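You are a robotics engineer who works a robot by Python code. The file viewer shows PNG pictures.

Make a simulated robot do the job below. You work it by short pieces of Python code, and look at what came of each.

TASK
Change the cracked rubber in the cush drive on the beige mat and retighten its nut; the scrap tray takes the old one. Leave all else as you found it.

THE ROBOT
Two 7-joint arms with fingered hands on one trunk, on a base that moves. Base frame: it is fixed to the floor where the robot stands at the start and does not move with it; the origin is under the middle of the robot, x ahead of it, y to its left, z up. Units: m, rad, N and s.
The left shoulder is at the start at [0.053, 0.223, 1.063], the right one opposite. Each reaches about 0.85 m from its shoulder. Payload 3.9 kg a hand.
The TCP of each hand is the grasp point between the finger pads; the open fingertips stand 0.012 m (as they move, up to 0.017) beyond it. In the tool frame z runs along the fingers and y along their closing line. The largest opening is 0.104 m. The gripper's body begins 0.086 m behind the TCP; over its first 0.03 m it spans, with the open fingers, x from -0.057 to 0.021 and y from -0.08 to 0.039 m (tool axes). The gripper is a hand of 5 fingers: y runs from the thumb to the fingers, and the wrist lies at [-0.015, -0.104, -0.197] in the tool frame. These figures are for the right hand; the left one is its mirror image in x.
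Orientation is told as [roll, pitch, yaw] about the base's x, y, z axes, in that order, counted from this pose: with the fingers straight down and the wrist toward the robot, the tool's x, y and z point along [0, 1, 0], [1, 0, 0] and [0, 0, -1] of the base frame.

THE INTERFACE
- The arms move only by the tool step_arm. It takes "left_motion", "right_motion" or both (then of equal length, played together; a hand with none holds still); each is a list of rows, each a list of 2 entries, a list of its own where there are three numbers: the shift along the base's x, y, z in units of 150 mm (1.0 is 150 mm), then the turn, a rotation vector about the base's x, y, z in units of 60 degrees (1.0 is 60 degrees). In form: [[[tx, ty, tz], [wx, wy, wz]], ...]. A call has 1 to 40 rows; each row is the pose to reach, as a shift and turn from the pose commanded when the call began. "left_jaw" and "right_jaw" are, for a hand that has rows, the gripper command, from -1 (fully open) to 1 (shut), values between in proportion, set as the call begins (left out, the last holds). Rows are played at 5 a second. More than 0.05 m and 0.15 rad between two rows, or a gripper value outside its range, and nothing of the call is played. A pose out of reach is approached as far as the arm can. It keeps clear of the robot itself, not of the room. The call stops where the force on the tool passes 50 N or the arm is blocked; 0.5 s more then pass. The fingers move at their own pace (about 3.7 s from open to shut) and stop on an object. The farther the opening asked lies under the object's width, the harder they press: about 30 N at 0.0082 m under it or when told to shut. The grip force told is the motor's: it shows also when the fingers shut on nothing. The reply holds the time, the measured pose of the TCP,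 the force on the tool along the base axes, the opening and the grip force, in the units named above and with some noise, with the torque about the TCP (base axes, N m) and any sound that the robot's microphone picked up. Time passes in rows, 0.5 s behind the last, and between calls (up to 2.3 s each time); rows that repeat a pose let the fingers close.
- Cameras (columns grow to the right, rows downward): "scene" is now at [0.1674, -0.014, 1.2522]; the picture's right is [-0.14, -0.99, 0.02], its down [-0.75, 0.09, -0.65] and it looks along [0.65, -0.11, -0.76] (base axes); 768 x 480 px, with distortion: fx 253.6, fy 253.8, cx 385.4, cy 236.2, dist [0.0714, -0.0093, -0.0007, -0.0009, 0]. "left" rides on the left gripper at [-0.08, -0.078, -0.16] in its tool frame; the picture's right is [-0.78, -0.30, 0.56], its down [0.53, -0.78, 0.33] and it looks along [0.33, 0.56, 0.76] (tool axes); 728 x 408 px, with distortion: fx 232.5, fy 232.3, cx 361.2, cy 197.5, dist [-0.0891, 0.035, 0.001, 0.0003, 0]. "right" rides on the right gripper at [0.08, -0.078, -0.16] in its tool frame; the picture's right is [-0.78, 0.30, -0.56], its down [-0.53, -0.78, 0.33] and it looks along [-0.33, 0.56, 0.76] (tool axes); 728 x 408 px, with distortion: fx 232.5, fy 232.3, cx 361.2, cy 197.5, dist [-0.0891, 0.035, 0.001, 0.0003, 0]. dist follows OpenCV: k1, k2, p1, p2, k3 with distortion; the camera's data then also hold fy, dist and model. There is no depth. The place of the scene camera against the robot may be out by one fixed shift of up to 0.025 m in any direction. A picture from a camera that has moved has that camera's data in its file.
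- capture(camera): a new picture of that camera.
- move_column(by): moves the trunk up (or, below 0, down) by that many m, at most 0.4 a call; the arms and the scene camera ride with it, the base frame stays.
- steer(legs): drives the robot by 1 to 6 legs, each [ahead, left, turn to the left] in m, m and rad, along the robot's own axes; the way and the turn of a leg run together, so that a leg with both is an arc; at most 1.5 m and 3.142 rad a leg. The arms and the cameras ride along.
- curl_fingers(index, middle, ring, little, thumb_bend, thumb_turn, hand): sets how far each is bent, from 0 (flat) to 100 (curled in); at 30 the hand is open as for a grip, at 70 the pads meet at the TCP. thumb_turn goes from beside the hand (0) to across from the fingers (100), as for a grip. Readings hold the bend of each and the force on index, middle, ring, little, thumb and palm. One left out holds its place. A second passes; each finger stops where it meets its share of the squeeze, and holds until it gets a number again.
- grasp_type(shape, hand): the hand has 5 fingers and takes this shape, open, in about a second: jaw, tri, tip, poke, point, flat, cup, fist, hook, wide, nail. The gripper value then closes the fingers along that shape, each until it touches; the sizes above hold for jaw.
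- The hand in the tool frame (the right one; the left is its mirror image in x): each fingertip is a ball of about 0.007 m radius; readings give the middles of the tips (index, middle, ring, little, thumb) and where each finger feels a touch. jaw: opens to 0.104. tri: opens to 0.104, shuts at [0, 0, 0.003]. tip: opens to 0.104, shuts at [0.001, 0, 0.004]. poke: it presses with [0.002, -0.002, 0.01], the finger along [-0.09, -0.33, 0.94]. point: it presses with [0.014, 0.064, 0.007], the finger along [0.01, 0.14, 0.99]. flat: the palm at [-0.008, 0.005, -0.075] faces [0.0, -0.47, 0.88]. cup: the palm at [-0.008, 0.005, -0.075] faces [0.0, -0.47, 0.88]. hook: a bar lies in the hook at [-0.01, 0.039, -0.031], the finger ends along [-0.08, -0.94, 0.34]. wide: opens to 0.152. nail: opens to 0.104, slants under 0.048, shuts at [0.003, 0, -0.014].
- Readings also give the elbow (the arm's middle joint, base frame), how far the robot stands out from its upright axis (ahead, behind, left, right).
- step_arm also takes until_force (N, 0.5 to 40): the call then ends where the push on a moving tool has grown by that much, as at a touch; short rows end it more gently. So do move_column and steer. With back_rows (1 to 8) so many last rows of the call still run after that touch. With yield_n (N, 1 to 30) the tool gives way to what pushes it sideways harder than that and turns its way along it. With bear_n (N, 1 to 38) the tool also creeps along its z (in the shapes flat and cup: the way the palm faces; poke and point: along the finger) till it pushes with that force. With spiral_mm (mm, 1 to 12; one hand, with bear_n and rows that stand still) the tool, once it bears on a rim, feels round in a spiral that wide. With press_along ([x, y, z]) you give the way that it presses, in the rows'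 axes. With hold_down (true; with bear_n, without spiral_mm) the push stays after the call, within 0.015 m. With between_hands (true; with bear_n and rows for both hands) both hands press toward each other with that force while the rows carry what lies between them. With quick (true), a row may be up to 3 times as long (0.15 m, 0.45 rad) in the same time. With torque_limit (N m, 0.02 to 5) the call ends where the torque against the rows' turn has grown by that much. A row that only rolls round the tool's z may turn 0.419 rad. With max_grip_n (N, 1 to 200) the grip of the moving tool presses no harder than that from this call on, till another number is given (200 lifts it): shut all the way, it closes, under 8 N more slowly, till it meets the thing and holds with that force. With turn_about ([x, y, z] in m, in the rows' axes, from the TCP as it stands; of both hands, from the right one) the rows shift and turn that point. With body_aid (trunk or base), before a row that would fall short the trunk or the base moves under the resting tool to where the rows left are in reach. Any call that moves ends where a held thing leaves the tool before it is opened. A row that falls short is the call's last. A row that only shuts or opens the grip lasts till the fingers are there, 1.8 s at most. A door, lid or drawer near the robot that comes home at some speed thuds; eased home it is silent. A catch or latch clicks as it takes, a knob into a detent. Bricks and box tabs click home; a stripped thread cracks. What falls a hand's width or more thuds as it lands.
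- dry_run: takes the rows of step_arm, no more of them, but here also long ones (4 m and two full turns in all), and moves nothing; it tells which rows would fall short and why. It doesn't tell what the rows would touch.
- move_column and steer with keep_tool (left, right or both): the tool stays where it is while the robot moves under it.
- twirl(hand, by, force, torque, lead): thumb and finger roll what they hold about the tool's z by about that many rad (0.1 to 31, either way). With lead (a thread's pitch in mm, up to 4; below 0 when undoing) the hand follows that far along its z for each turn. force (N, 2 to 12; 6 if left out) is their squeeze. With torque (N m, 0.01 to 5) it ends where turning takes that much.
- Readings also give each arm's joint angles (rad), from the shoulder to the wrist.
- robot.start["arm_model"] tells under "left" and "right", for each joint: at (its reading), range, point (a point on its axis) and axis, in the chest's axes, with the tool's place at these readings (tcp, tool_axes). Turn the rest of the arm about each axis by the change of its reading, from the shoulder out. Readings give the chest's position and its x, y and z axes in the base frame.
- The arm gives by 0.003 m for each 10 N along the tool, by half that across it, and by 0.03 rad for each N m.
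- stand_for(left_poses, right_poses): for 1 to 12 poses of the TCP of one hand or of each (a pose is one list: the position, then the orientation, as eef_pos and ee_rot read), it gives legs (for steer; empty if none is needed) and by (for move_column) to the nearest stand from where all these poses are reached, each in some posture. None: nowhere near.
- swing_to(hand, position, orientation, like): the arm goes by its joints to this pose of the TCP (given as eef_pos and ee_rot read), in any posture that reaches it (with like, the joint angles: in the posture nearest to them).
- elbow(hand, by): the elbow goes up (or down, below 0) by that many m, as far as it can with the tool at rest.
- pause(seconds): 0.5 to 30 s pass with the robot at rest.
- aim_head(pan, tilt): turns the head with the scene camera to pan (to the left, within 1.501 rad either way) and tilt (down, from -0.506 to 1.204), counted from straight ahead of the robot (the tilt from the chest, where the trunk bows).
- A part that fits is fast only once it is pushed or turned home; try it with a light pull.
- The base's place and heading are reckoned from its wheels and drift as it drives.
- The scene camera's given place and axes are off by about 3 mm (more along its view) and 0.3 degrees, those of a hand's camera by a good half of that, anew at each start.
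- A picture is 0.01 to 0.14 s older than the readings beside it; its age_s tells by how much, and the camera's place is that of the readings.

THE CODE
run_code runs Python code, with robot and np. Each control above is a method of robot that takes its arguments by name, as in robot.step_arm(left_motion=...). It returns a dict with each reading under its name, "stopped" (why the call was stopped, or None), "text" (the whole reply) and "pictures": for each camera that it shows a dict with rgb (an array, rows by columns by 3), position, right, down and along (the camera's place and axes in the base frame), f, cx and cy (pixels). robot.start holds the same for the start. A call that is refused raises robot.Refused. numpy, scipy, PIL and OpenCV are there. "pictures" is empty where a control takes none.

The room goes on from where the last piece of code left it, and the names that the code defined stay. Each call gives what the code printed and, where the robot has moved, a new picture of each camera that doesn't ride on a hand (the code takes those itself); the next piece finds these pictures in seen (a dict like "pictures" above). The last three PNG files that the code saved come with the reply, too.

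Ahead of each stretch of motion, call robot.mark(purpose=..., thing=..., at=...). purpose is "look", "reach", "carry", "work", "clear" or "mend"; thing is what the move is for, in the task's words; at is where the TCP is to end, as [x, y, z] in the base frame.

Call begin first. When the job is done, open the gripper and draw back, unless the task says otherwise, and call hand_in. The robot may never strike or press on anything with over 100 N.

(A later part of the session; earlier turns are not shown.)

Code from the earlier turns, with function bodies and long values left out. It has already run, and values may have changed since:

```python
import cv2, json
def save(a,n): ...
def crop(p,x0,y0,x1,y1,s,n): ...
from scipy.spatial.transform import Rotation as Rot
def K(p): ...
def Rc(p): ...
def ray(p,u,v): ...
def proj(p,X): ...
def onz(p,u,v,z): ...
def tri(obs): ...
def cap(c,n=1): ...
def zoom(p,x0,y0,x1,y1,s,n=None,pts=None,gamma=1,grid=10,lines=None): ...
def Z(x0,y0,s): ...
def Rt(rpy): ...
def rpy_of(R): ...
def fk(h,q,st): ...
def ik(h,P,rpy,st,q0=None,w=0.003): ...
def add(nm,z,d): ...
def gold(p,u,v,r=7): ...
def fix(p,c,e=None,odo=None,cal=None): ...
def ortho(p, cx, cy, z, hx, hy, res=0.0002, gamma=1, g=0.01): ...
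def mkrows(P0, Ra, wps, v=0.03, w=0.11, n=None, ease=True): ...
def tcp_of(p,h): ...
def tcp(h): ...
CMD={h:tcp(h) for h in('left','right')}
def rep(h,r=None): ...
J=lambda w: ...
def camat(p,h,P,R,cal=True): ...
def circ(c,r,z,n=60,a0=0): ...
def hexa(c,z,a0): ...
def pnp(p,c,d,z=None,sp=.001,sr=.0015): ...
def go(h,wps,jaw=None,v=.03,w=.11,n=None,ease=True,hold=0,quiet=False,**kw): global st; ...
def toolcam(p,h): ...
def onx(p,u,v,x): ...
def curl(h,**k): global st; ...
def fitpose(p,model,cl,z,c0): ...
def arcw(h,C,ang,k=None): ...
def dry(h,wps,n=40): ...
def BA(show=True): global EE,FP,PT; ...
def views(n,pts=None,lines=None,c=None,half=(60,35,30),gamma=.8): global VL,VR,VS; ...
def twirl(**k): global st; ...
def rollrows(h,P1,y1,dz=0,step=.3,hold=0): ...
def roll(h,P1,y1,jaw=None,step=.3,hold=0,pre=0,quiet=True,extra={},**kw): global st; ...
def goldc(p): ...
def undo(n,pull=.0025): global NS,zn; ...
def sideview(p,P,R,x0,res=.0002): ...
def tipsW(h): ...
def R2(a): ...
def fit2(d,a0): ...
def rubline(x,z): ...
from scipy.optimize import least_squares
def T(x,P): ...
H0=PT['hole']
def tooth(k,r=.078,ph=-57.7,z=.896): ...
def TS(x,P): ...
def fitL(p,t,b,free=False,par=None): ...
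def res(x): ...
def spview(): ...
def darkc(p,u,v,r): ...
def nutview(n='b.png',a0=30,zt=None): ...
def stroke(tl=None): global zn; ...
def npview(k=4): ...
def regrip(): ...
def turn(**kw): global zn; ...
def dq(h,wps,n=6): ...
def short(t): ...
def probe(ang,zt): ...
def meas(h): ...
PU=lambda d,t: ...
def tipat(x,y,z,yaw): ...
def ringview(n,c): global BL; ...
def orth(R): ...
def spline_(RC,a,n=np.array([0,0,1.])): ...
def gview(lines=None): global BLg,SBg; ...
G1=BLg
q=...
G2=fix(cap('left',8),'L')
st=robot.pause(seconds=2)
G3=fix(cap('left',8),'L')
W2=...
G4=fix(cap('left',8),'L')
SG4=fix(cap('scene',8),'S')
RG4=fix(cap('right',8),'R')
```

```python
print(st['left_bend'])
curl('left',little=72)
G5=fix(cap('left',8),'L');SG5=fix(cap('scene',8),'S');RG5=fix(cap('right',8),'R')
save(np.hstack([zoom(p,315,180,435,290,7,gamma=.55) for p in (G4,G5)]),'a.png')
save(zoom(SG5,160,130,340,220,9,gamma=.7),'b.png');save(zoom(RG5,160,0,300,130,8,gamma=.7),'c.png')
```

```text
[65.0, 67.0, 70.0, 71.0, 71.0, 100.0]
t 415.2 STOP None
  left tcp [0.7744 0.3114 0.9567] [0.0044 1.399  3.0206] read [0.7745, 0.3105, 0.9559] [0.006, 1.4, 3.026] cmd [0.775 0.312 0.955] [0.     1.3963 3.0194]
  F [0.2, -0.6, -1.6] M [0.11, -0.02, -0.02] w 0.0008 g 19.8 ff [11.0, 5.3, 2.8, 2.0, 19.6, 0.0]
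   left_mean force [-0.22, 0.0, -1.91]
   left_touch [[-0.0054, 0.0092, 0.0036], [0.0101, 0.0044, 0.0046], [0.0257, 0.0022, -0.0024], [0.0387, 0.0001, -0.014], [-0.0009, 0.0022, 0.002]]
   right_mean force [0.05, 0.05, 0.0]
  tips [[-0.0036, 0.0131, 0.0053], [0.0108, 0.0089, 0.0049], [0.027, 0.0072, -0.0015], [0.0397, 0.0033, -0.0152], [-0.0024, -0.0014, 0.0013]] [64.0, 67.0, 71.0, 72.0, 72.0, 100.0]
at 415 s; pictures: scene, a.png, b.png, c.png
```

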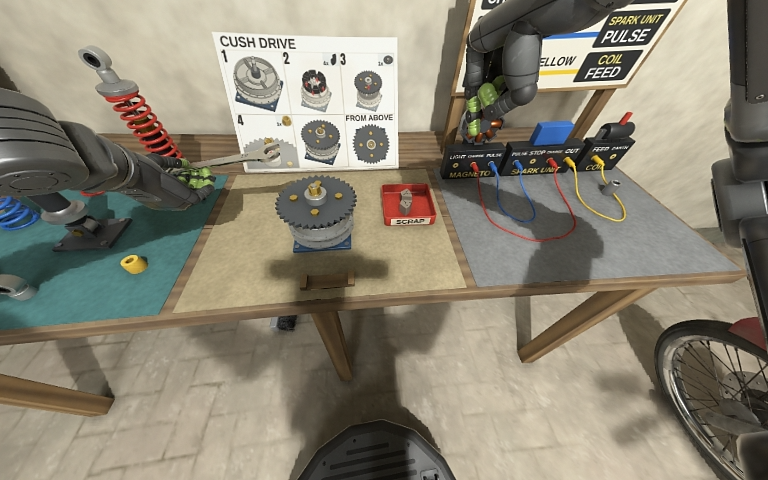

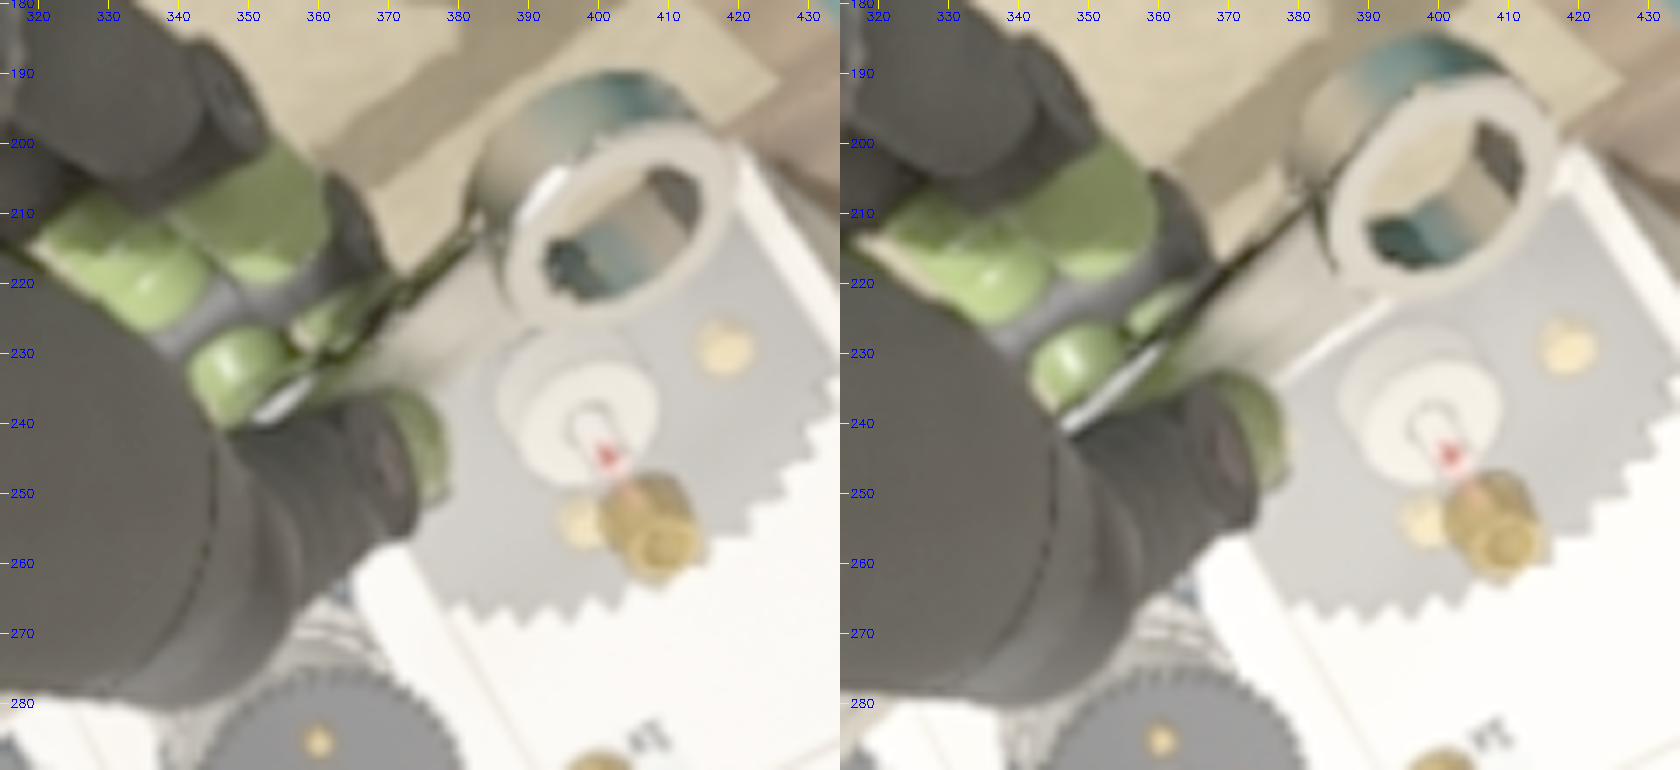

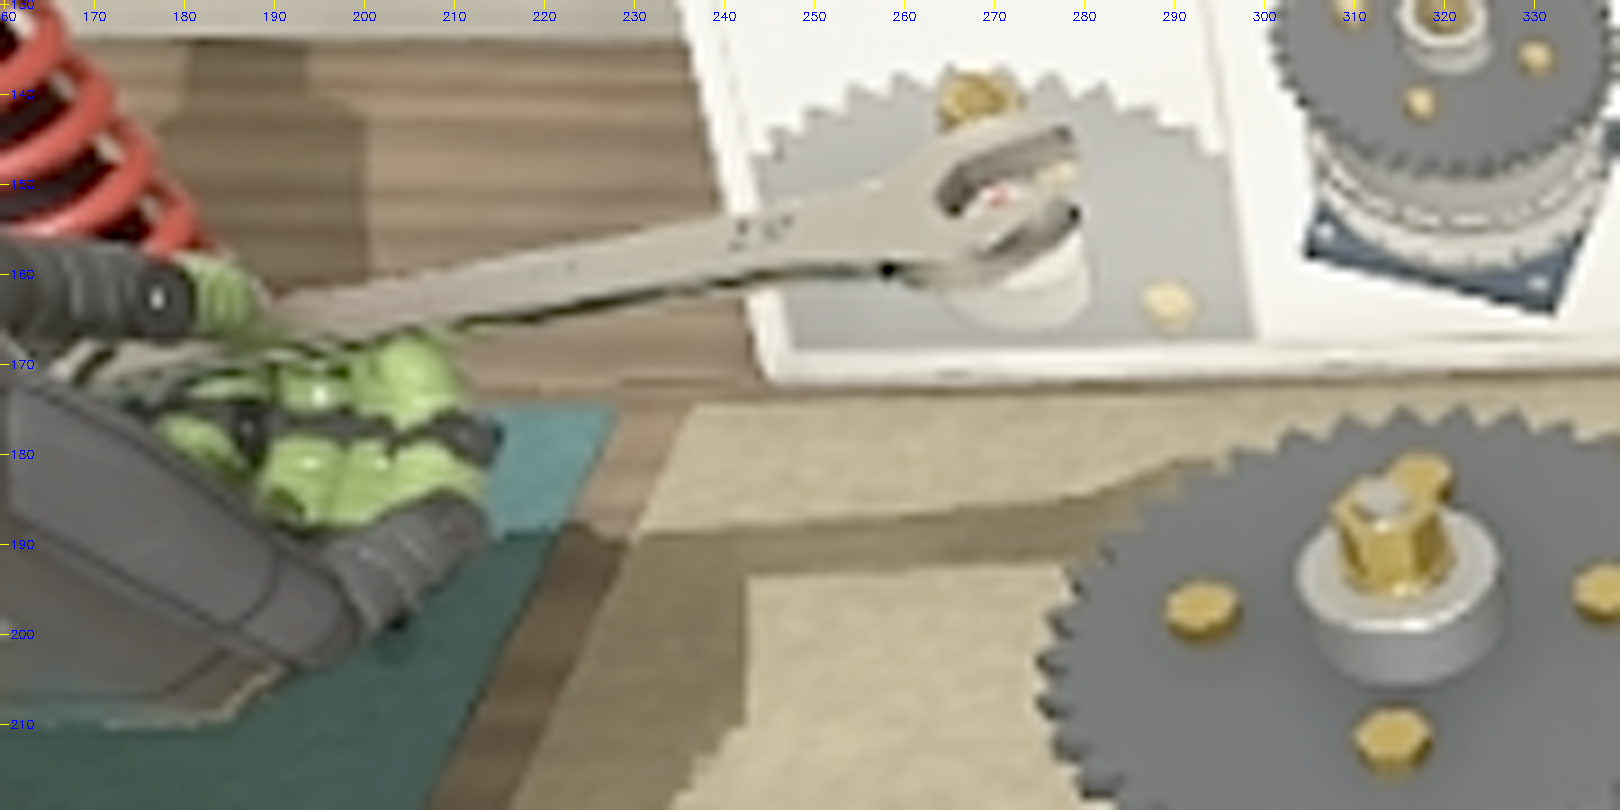

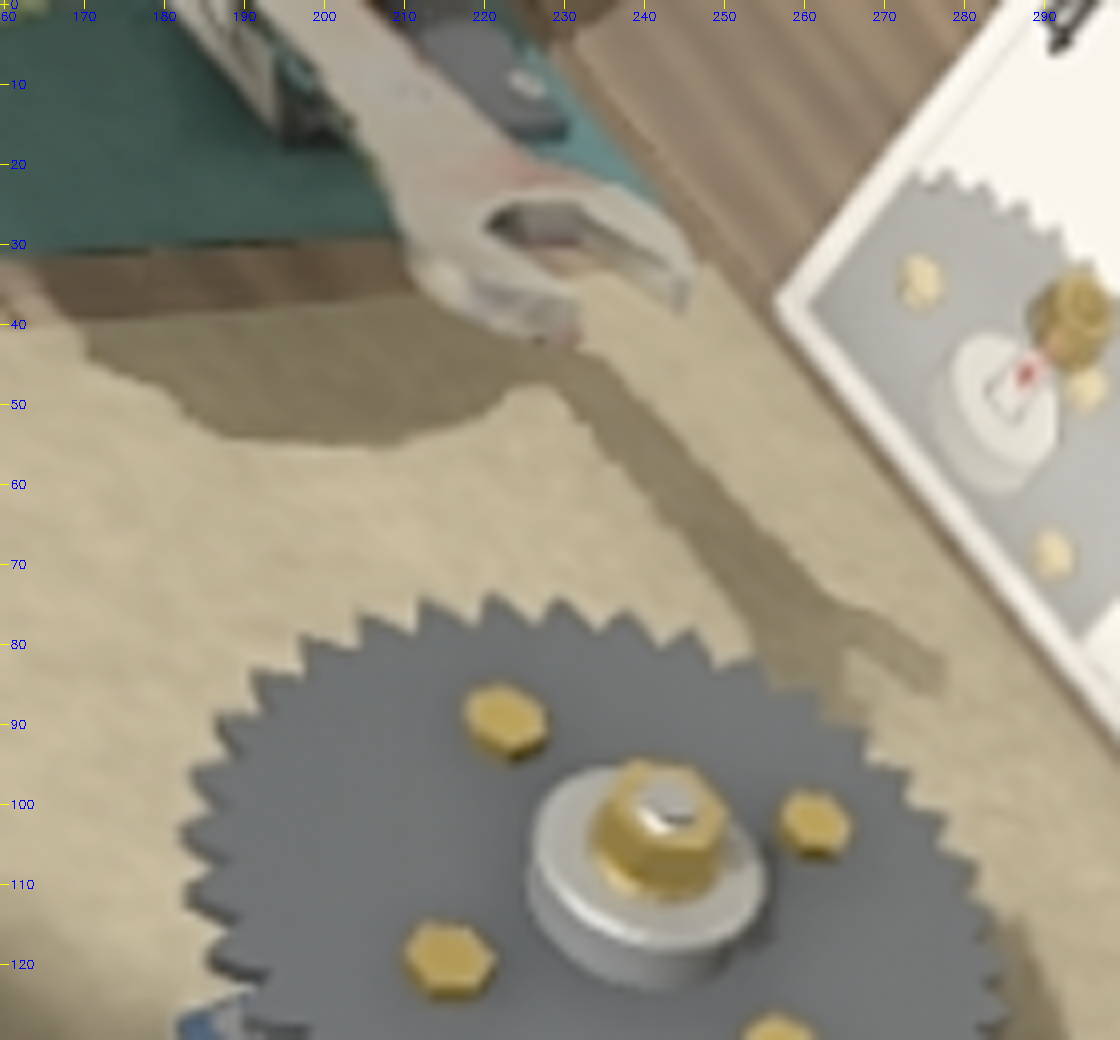

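```python
SL=.201;ja=np.radians(15.3);jd=np.array([np.cos(ja),np.sin(ja),0]);jn=np.array([-np.sin(ja),np.cos(ja),0]);J0=np.array([SL,0,0]);EZ=np.array([0,0,1.])
def jp(u,w,h): return J0+u*jd+w*jn+h*EZ
SM={'ft':jp(.0155,.0105,.004),'fb':jp(.0155,.0105,-.004),'nt':jp(.0155,-.0105,.004),'nb':jp(.0155,-.0105,-.004),'V':jp(-.0112,0,.004),'ns':jp(-.0056,-.0098,.004),'fs':jp(-.0056,.0098,.004),'19':np.array([.154,0,.0028])}
def SX(x,P): return np.atleast_2d(P)@Rot.from_rotvec(x[3:6]).as_matrix().T+x[:3]
tt=np.linspace(0,2*np.pi,361)
CUR={'rt':np.c_[.0155*np.cos(tt),.0155*np.sin(tt),0*tt+.0055],'rb':np.c_[.0155*np.cos(tt),.0155*np.sin(tt),0*tt-.0055]}
def dcurve(uv,q):
    A,B=q[:-1],q[1:];d=B-A;t=np.clip(((uv-A)*d).sum(1)/(d*d).sum(1),0,1);D=uv-(A+t[:,None]*d);i=np.argmin((D*D).sum(1));return (d[i,0]*D[i,1]-d[i,1]*D[i,0])/np.linalg.norm(d[i])
def spfit(x0,pts,curves,prior=None):
    def res(x):
        r=[]
        for p,z,d,w in pts:
            for k,v in d.items(): r+=list(w*(proj(p,SX(x,SM[k]))[0]-z(*v)))
        for p,z,k,vs,w in curves:
            q=proj(p,SX(x,CUR[k]))+x[6:8];r+=[w*dcurve(np.array(z(*v)),q) for v in vs]
        return np.r_[r,x[6:8]*.35]
    s=least_squares(res,np.r_[x0[:6],0,0],x_scale=[.001]*3+[.01]*3+[1,1]);x=s.x;R=Rot.from_rotvec(x[3:6]).as_matrix()
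    print('ring',x[:3],'jaw',SX(x,J0)[0],'ypr',np.degrees(Rot.from_matrix(R).as_euler('ZYX')),'off',x[6:],'res',np.round(s.fun,1));return x
def splines(x):
    L=[np.array([jp(.0155,.0098,h),jp(-.0056,.0098,h),jp(-.0112,0,h),jp(-.0056,-.0098,h),jp(.0155,-.0098,h)]) for h in(.004,-.004)]+[CUR['rt'][::6],CUR['rb'][::6]]+[np.array([[.014,w*.009,.0028],[.15,w*.0095,.0028]]) for w in(-1,1)]
    return [SX(x,l) for l in L]
zs=Z(160,130,9);zr=Z(160,0,8);zl=Z(315,180,7)
def reg(p,z,d):
    e=np.mean([proj(p,PT[k])[0]-z(*v) for k,v in d.items()],0);print('reg',e);q=dict(p);q['cx']=p['cx']-e[0];q['cy']=p['cy']-e[1];return q
Sr=reg(SG5,zs,{'bL':(1202,607),'bF':(1392,736),'stud':(1383,494)});Rr=reg(RG5,zr,{'bL':(506,716),'bF':(450,955),'bB':(815,820),'stud':(673,797)})
x0=np.r_[.785,.345,.942,Rot.from_euler('ZYX',[-107,-13,10],degrees=True).as_rotvec()]
RT5=[(650,75),(710,120),(717,160),(685,232),(620,283),(550,300),(498,272),(486,225),(515,162),(580,95)];RB5=[(590,33),(510,65),(458,122),(446,165)]
xs=spfit(x0,[(Sr,zs,{'ft':(1068,125),'nt':(1072,195),'V':(937,195),'19':(762,230)},1),(Rr,zr,{'ft':(688,275),'fb':(680,310),'nt':(575,303),'nb':(570,345),'V':(510,203),'ns':(485,225),'fs':(577,203)},1)],[(G5,zl,'rt',RT5,1),(G5,zl,'rb',RB5,1)])
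L=splines(xs);save(zoom(G5,260,170,440,320,6,gamma=.55,lines=L),'a.png');save(zoom(Sr,160,130,340,220,9,gamma=.7,lines=L),'b.png');save(zoom(Rr,160,0,300,70,9,gamma=.7,lines=L),'c.png')
```

```text
reg [ 0.0323 -0.0476]
reg [0.2169 0.2775]
ring [0.7844 0.3468 0.939 ] jaw [0.7462 0.1569 0.9926] ypr [-101.393   -15.4856    4.2699] off [-1.7279  0.0014] res [-0.2 -0.6 -1.  -1.7 -0.9  0.3  0.6 -0.3 -1.2 -0.2  0.   1.6  0.3 -0.5  1.4  0.5 -0.8 -0.2 -0.6  0.5  0.1  0.8  0.5 -0.3 -0.  -0.  -0.2  0.1  0.2  0.1 -0.8
  0.1  0.  -0.2  0.2  0.1 -0.6  0. ]
at 415 s; pictures: a.png, b.png, c.png
```

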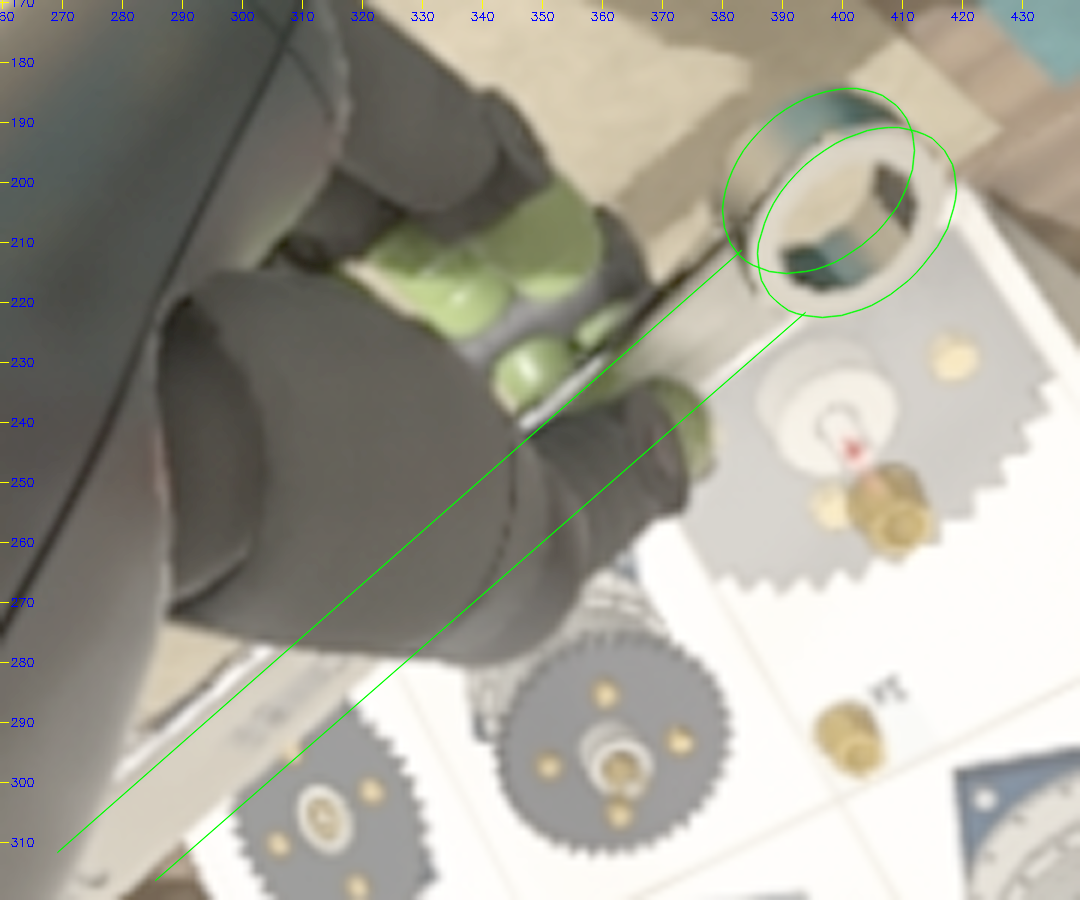

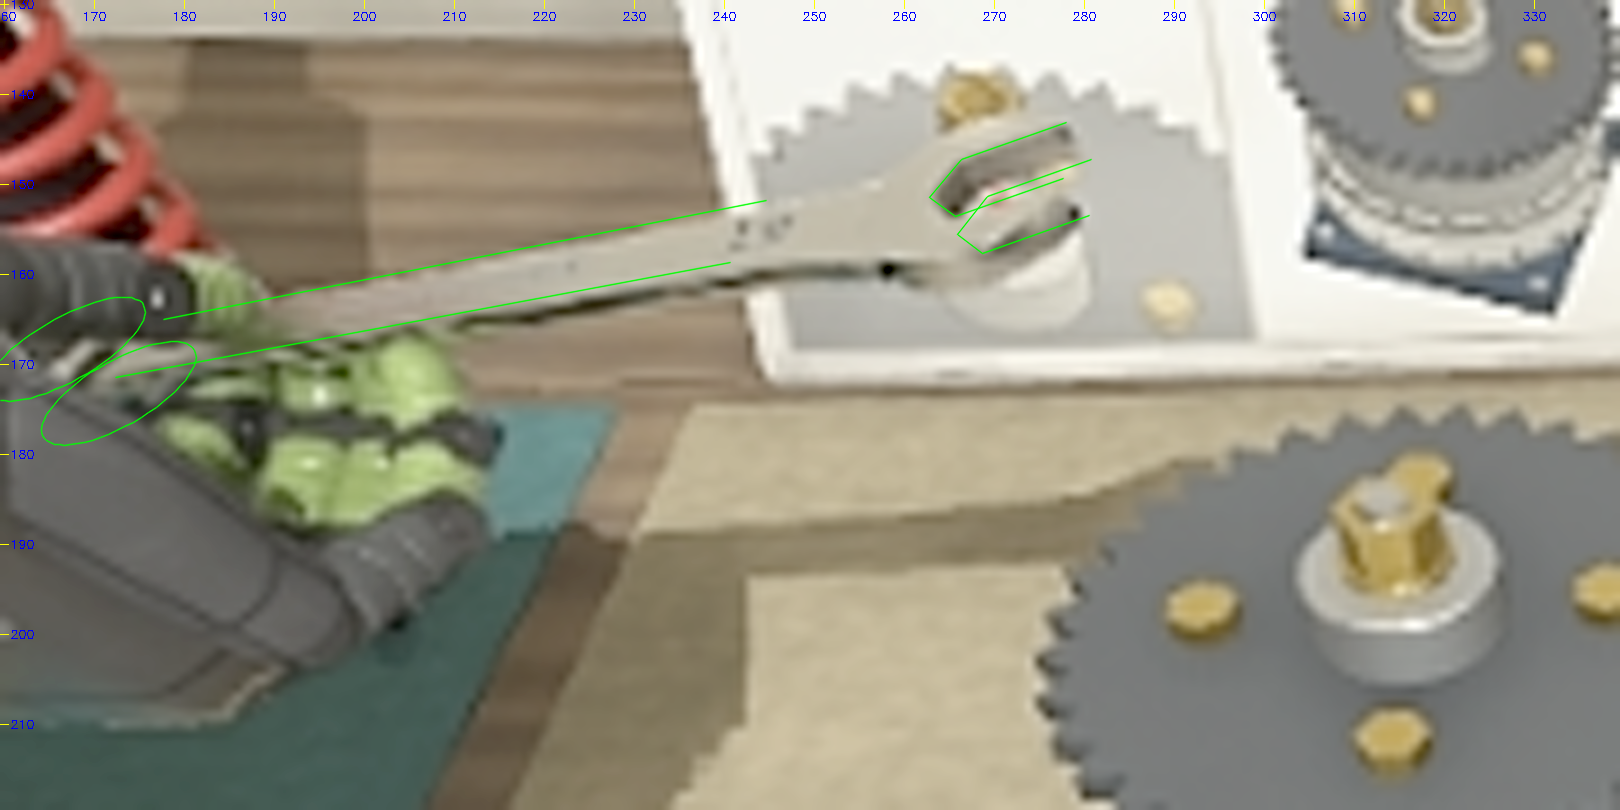

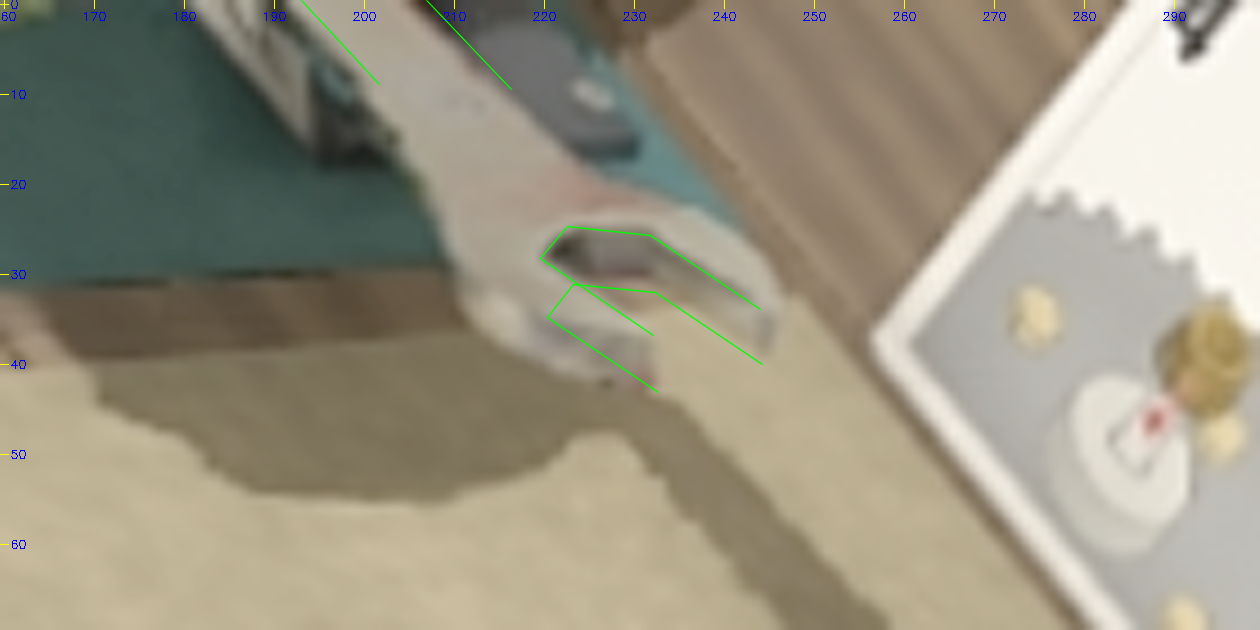

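```python
hj=.0033
SM.update({'ft':jp(.0155,.0105,hj),'fb':jp(.0155,.0105,-hj),'nt':jp(.0155,-.0105,hj),'nb':jp(.0155,-.0105,-hj),'V':jp(-.0112,0,hj),'ns':jp(-.0056,-.0098,hj),'fs':jp(-.0056,.0098,hj)})
CUR['ne']=np.array([[.014,-.009,.0025],[.11,-.009,.0025],[.16,-.0108,.0025]]);CUR['fe']=CUR['ne']*[1,-1,1]
zl2=Z(260,170,6)
xs=spfit(xs,[(Sr,zs,{'ft':(1068,125),'nt':(1072,192),'V':(937,190),'19':(762,230)},1),(Rr,zr,{'ft':(688,275),'fb':(680,310),'nt':(575,303),'nb':(570,345),'V':(510,203),'ns':(485,225),'fs':(577,203)},1)],[(G5,zl,'rt',RT5,1),(G5,zl,'rb',RB5,1),(G5,zl2,'ne',[(285,657),(125,784)],1),(G5,zl2,'fe',[(345,700),(190,832)],1)])
def inhand(x):
    P,R=meas('left');Rs=Rot.from_rotvec(x[3:6]).as_matrix();return R.T@(x[:3]-P),R.T@Rs
def handfor(IH,Jw,yaw,pitch=0,roll_=0,ref=J0):
    Rs=Rot.from_euler('ZYX',[yaw,pitch,roll_],degrees=True).as_matrix();R=Rs@IH[1].T;return (np.array(Jw)-Rs@ref-R@IH[0],rpy_of(R))
IH=inhand(xs);print(IH)
NY=-91.5;JDW=np.array([np.cos(np.radians(NY)),np.sin(np.radians(NY)),0]);NCW=np.array([.7347,.1001,.9215])
w=handfor(IH,NCW-.034*JDW+[0,0,.002],NY-15.3);print(w,Rt(w[1]))
t=dq('left',[w,handfor(IH,NCW,NY-15.3),handfor(IH,NCW,NY-15.3-20)],n=20);print(t)
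robot.mark(purpose='carry',thing='spanner',at=[float(v) for v in handfor(IH,NCW,NY-15.3)[0]])
if t.startswith('every'):
    RV=(np.array([.66,-.085,1.03]),[0,0,.45]);print(dq('right',[RV]))
    n=12;st=robot.step_arm(left_motion=mkrows(*CMD['left'],[w],n=n),right_motion=mkrows(*CMD['right'],[RV],n=n))
    CMD['left']=(w[0],Rt(w[1]));CMD['right']=(RV[0],Rt(RV[1]));rep('left');print(st['left_fingertips'],st['left_joint angles'])
def spnow():
    P,R=meas('left');return np.r_[P+R@IH[0],Rot.from_matrix(R@IH[1]).as_rotvec()]
def splines(x):
    L=[np.array([jp(.0155,.0098,h),jp(-.0056,.0098,h),jp(-.0112,0,h),jp(-.0056,-.0098,h),jp(.0155,-.0098,h)]) for h in(hj,)]+[CUR['rt'][::6],CUR['rb'][::6],CUR['ne'],CUR['fe']]
    return [SX(x,l) for l in L]
def jview(L=None):
    global GL,GS,GR_,zs,zr,zl
    GL=fix(cap('left',8),'L');GS=fix(cap('scene',8),'S');GR_=fix(cap('right',8),'R');L=splines(spnow()) if L is None else L
    L=L+[hexa(H0,.9252,28.5)]
    u,v=proj(GR_,[.735,.115,.92])[0].astype(int);u=u//5*5;v=max(v//5*5,50)
    zs=Z(265,165,11);zr=Z(u-50,v-50,9);zl=Z(260,170,6);print('right origin',u-50,v-50)
    save(zoom(GL,260,170,440,320,6,gamma=.55,lines=L),'a.png')
    save(np.hstack([zoom(GS,265,165,345,220,11,gamma=.7,lines=l) for l in(None,L)]),'b.png')
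    save(np.hstack([zoom(GR_,u-50,v-50,u+50,v+50,9,gamma=.7,lines=l) for l in(None,L)]),'c.png')
jview()
```

```text
ring [0.7835 0.347  0.94  ] jaw [0.7459 0.1568 0.9933] ypr [-101.1803  -15.3894    2.6653] off [-1.6248 -0.4518] res [ 0.1 -0.4 -0.8 -1.4 -0.7  0.8  0.4 -0.6 -1.1  0.3 -0.1  1.   0.4 -0.4  1.3 -0.5 -0.7 -0.1 -0.6  0.5  0.2  1.1  0.7 -0.4 -0.   0.2 -0.   0.1  0.1  0.2 -0.5
  0.4 -0.1 -0.1  0.2 -0.1 -1.4 -0.3  0.3  1.3 -0.6 -0.2]
(array([-0.0369,  0.0152,  0.0073]), array([[ 0.9619,  0.0593, -0.2669],
       [-0.2489, -0.2141, -0.9446],
       [-0.1132,  0.975 , -0.1912]]))
(array([0.7805, 0.2886, 0.9295]), array([-0.9492,  1.2363,  1.988 ])) [[-0.2212 -0.133   0.9661]
 [-0.938   0.3001 -0.1735]
 [-0.2669 -0.9446 -0.1912]]
every row is in reach
left fingertips at the last pose, as now bent (base frame): [[0.835, 0.235, 0.917], [0.827, 0.221, 0.916], [0.814, 0.211, 0.915], [0.795, 0.206, 0.917], [0.831, 0.23, 0.931]]
every row is in reach
right fingertips at the last pose, as now bent (base frame): [[0.658, -0.082, 1.028], [0.659, -0.094, 1.078], [0.663, -0.11, 1.086], [0.666, -0.122, 1.093], [0.653, -0.08, 1.072]]
t 417.9 STOP None
  left tcp [0.7812 0.2894 0.9299] [-0.9611  1.2376  1.9772] read [0.7804, 0.2879, 0.9295] [-0.958, 1.238, 1.979] cmd [0.7805 0.2886 0.9295] [-0.9492  1.2363  1.988 ]
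  F [0.7, 0.2, -1.8] M [0.08, -0.01, 0.03] w 0.0008 g 20.8 ff [11.1, 5.5, 2.9, 2.0, 19.7, 0.1]
   left_touch [[-0.0051, 0.0084, 0.0039], [0.0094, 0.0041, 0.0036], [0.0256, 0.0024, -0.0019], [0.0388, 0.0002, -0.0142], [-0.0005, 0.0022, 0.0022]]
   left joints allow a turn about the tool's z of [1.222, -1.396]
   right joints allow a turn about the tool's z of [2.793, -2.793]
[[-0.0036, 0.0131, 0.0053], [0.0108, 0.0089, 0.0049], [0.027, 0.0072, -0.0015], [0.0397, 0.0033, -0.0152], [-0.0024, -0.0014, 0.0013]] [-0.857, 2.316, 0.86, 2.004, -2.182, 0.939, 1.103]
right origin 210 50
at 418 s; pictures: scene, a.png, b.png, c.png
```

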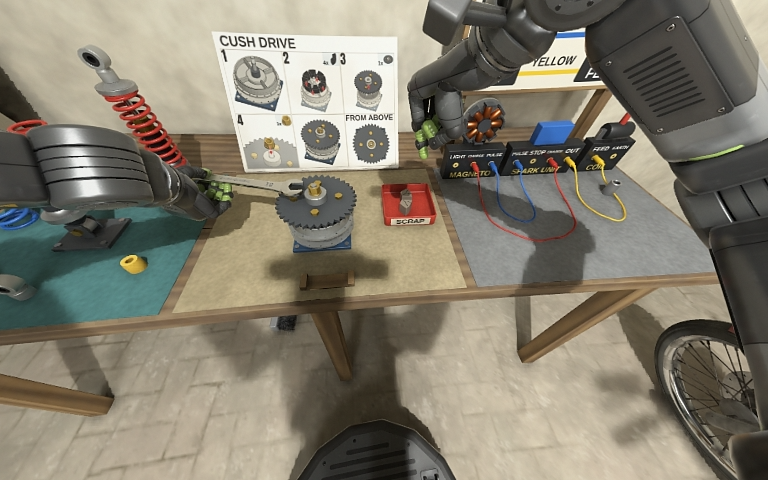

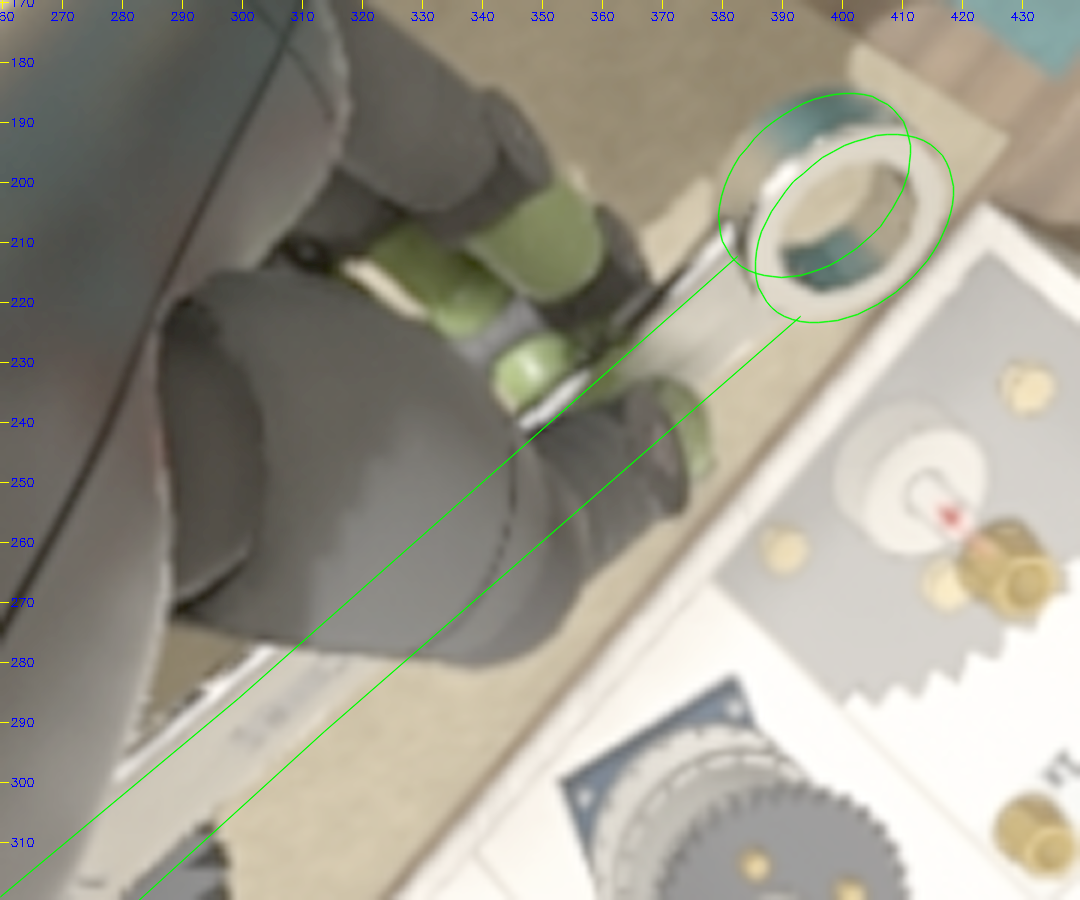

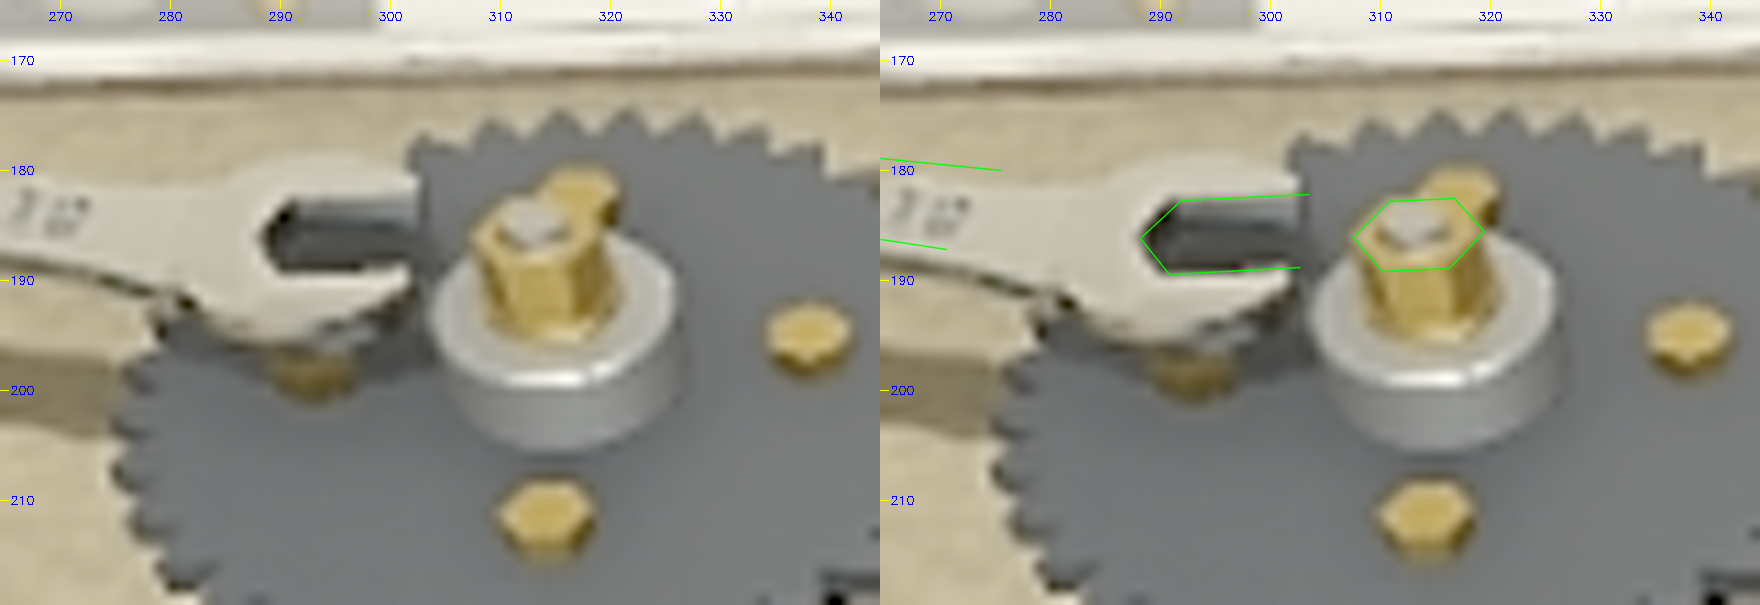

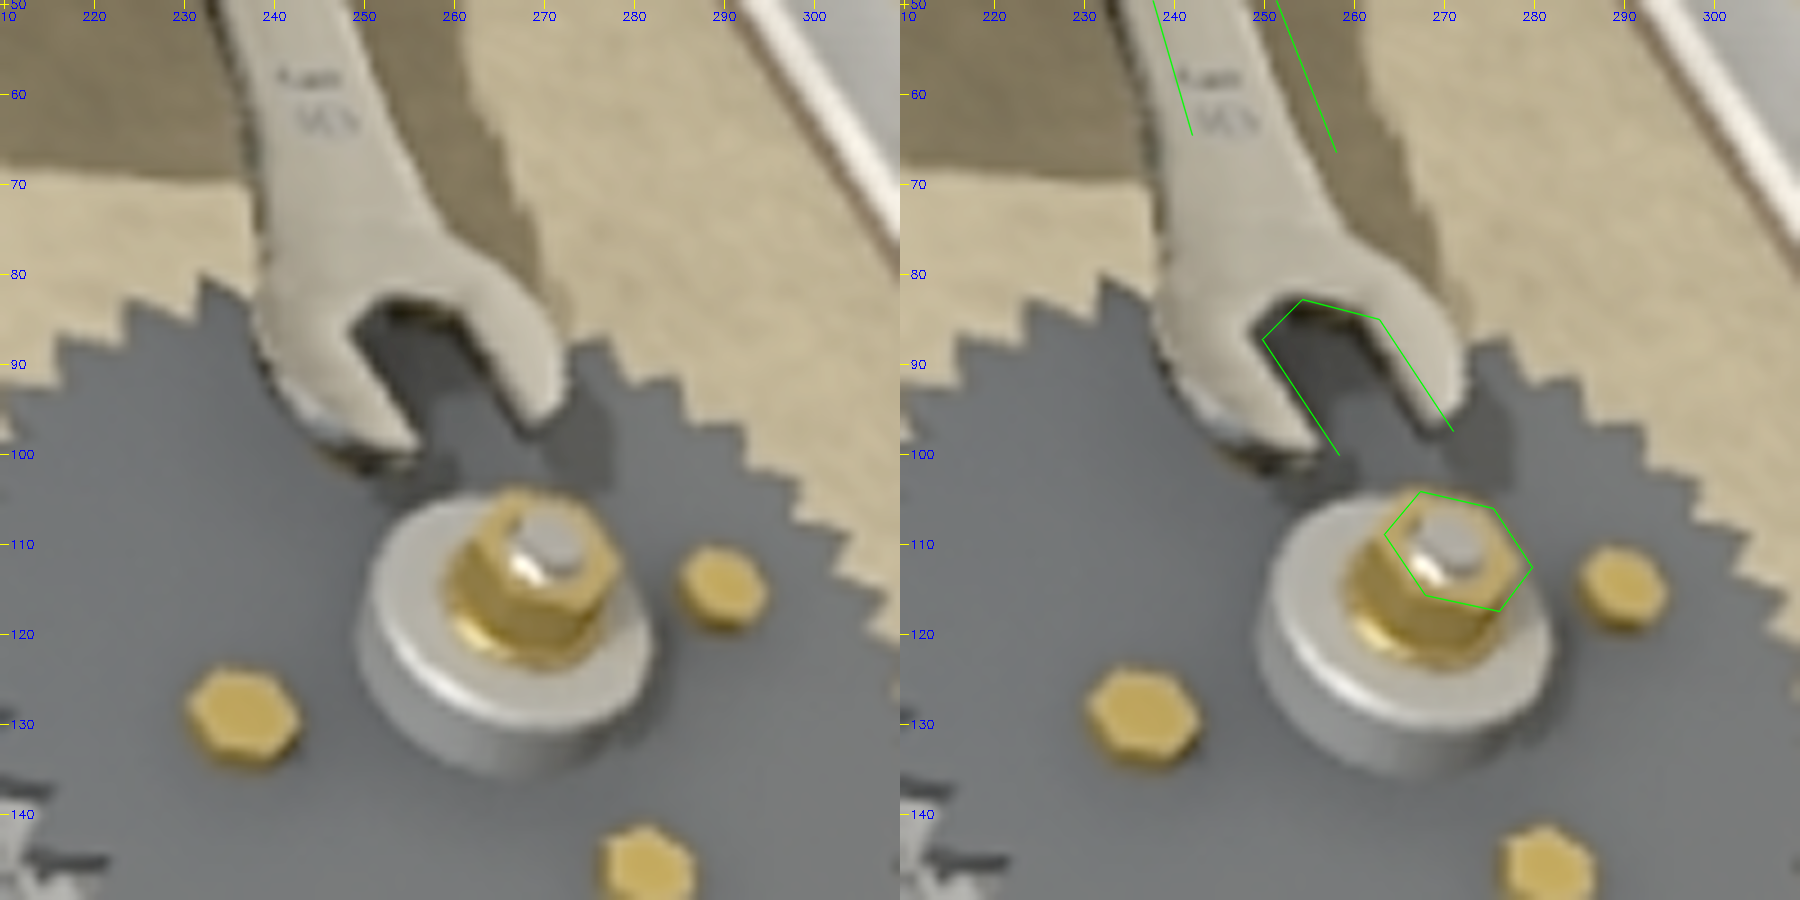

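```python
Sr=reg(GS,zs,{'stud':(531,216),'bF':(547,509),'bR':(807,329)});Rr=reg(GR_,zr,{'stud':(548,538),'bF':(243,708),'bB':(723,583),'bR':(648,835)})
for k,a,b in [('V',(260,238),(388,292)),('fs',(290,201),(465,315)),('ft',(418,198),(535,420)),('ns',(283,273),(350,335)),('nt',(408,268),(420,443)),('nutL',(472,238),(508,488)),('nutNL',(503,271),(472,535)),('nutNR',(570,267),(517,597)),('nutR',(603,232),(590,613)),('stud',(531,216),(548,538))]:
    X_,e=tri([(Sr,*zs(*a)),(Rr,*zr(*b))]);print(k,X_,e, 'pred',SX(spnow(),SM[k])[0] if k in SM else '')
print(meas('left')[0],CMD['left'][0])
```

```text
reg [0.1593 0.2576]
reg [1.8171 1.004 ]
V [0.737  0.1456 0.9257] [array([-0.1, -0. ]), array([-0. ,  0.1])] pred [0.7361 0.1453 0.9269]
fs [0.7486 0.1416 0.9236] [array([0.3, 0.2]), array([ 0.1, -0.5])] pred [0.7458 0.1395 0.9269]
ft [0.7473 0.1206 0.9241] [array([0., 0.]), array([ 0. , -0.1])] pred [0.7459 0.1183 0.9269]
ns [0.7281 0.141  0.9245] [array([0.2, 0.1]), array([ 0. , -0.3])] pred [0.7262 0.14   0.9268]
nt [0.727  0.1208 0.925 ] [array([0.1, 0.1]), array([ 0. , -0.2])] pred [0.7249 0.1189 0.9268]
nutL [0.7365 0.1113 0.9231] [array([0., 0.]), array([ 0. , -0.1])] pred 
nutNL [0.7264 0.1055 0.9235] [array([0.2, 0.1]), array([ 0. , -0.3])] pred 
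nutNR [0.7272 0.0946 0.9227] [array([0.2, 0.1]), array([ 0. , -0.3])] pred 
nutR [0.737  0.0892 0.9219] [array([0.2, 0.2]), array([ 0. , -0.4])] pred 
stud [0.7348 0.1    0.9276] [array([0.4, 0.3]), array([ 0. , -0.6])] pred 
[0.7808 0.2887 0.9297] [0.7805 0.2886 0.9295]
at 418 s; pictures: none, as the robot has not moved
```

```python
Pc,Rc0=CMD['left'];rp=rpy_of(Rc0)
go('left',[(Pc+.006*JDW+[0,0,-.0028],rp),(Pc+.0345*JDW+[0,0,-.0028],rp)],v=.0025,ease=False,until_force=3)
print(st['left_fingertips']);print(SX(spnow(),J0))
jview()
```

```text
t 421.8 STOP stopped in row 15 (left hand): the force on the tool changed by as much as was asked; the commanded pose now lies on the row's line, as far along as the tool got
  left tcp [0.778  0.2562 0.9283] [-0.9616  1.2349  1.9767] read [0.7782, 0.2539, 0.9283] [-0.96, 1.237, 1.977] cmd [0.7781 0.2551 0.9283] [-0.9608  1.236   1.9769]
  F [0.1, 2.7, -0.8] M [0.18, -0.04, 0.0] w 0.0008 g 20.1 ff [10.8, 5.4, 2.9, 1.7, 19.1, 0.0]
   left_touch [[-0.0052, 0.0085, 0.0045], [0.0094, 0.0055, 0.0047], [0.0246, 0.002, -0.0019], [0.0392, -0.0002, -0.0134], [-0.001, 0.0025, 0.0017]]
   left joints allow a turn about the tool's z of [1.047, -1.396]
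   stopped in row 15 (left hand) the force on the tool changed by as much as was asked; the commanded pose now lies on the row's line, as far along as the tool got
[[-0.0036, 0.0131, 0.0053], [0.0108, 0.0089, 0.0049], [0.0263, 0.0066, -0.0009], [0.0397, 0.0033, -0.0152], [-0.0024, -0.0014, 0.0013]]
[[0.7332 0.1005 0.9219]]
right origin 210 50
at 422 s; pictures: scene, a.png, b.png, c.png
```

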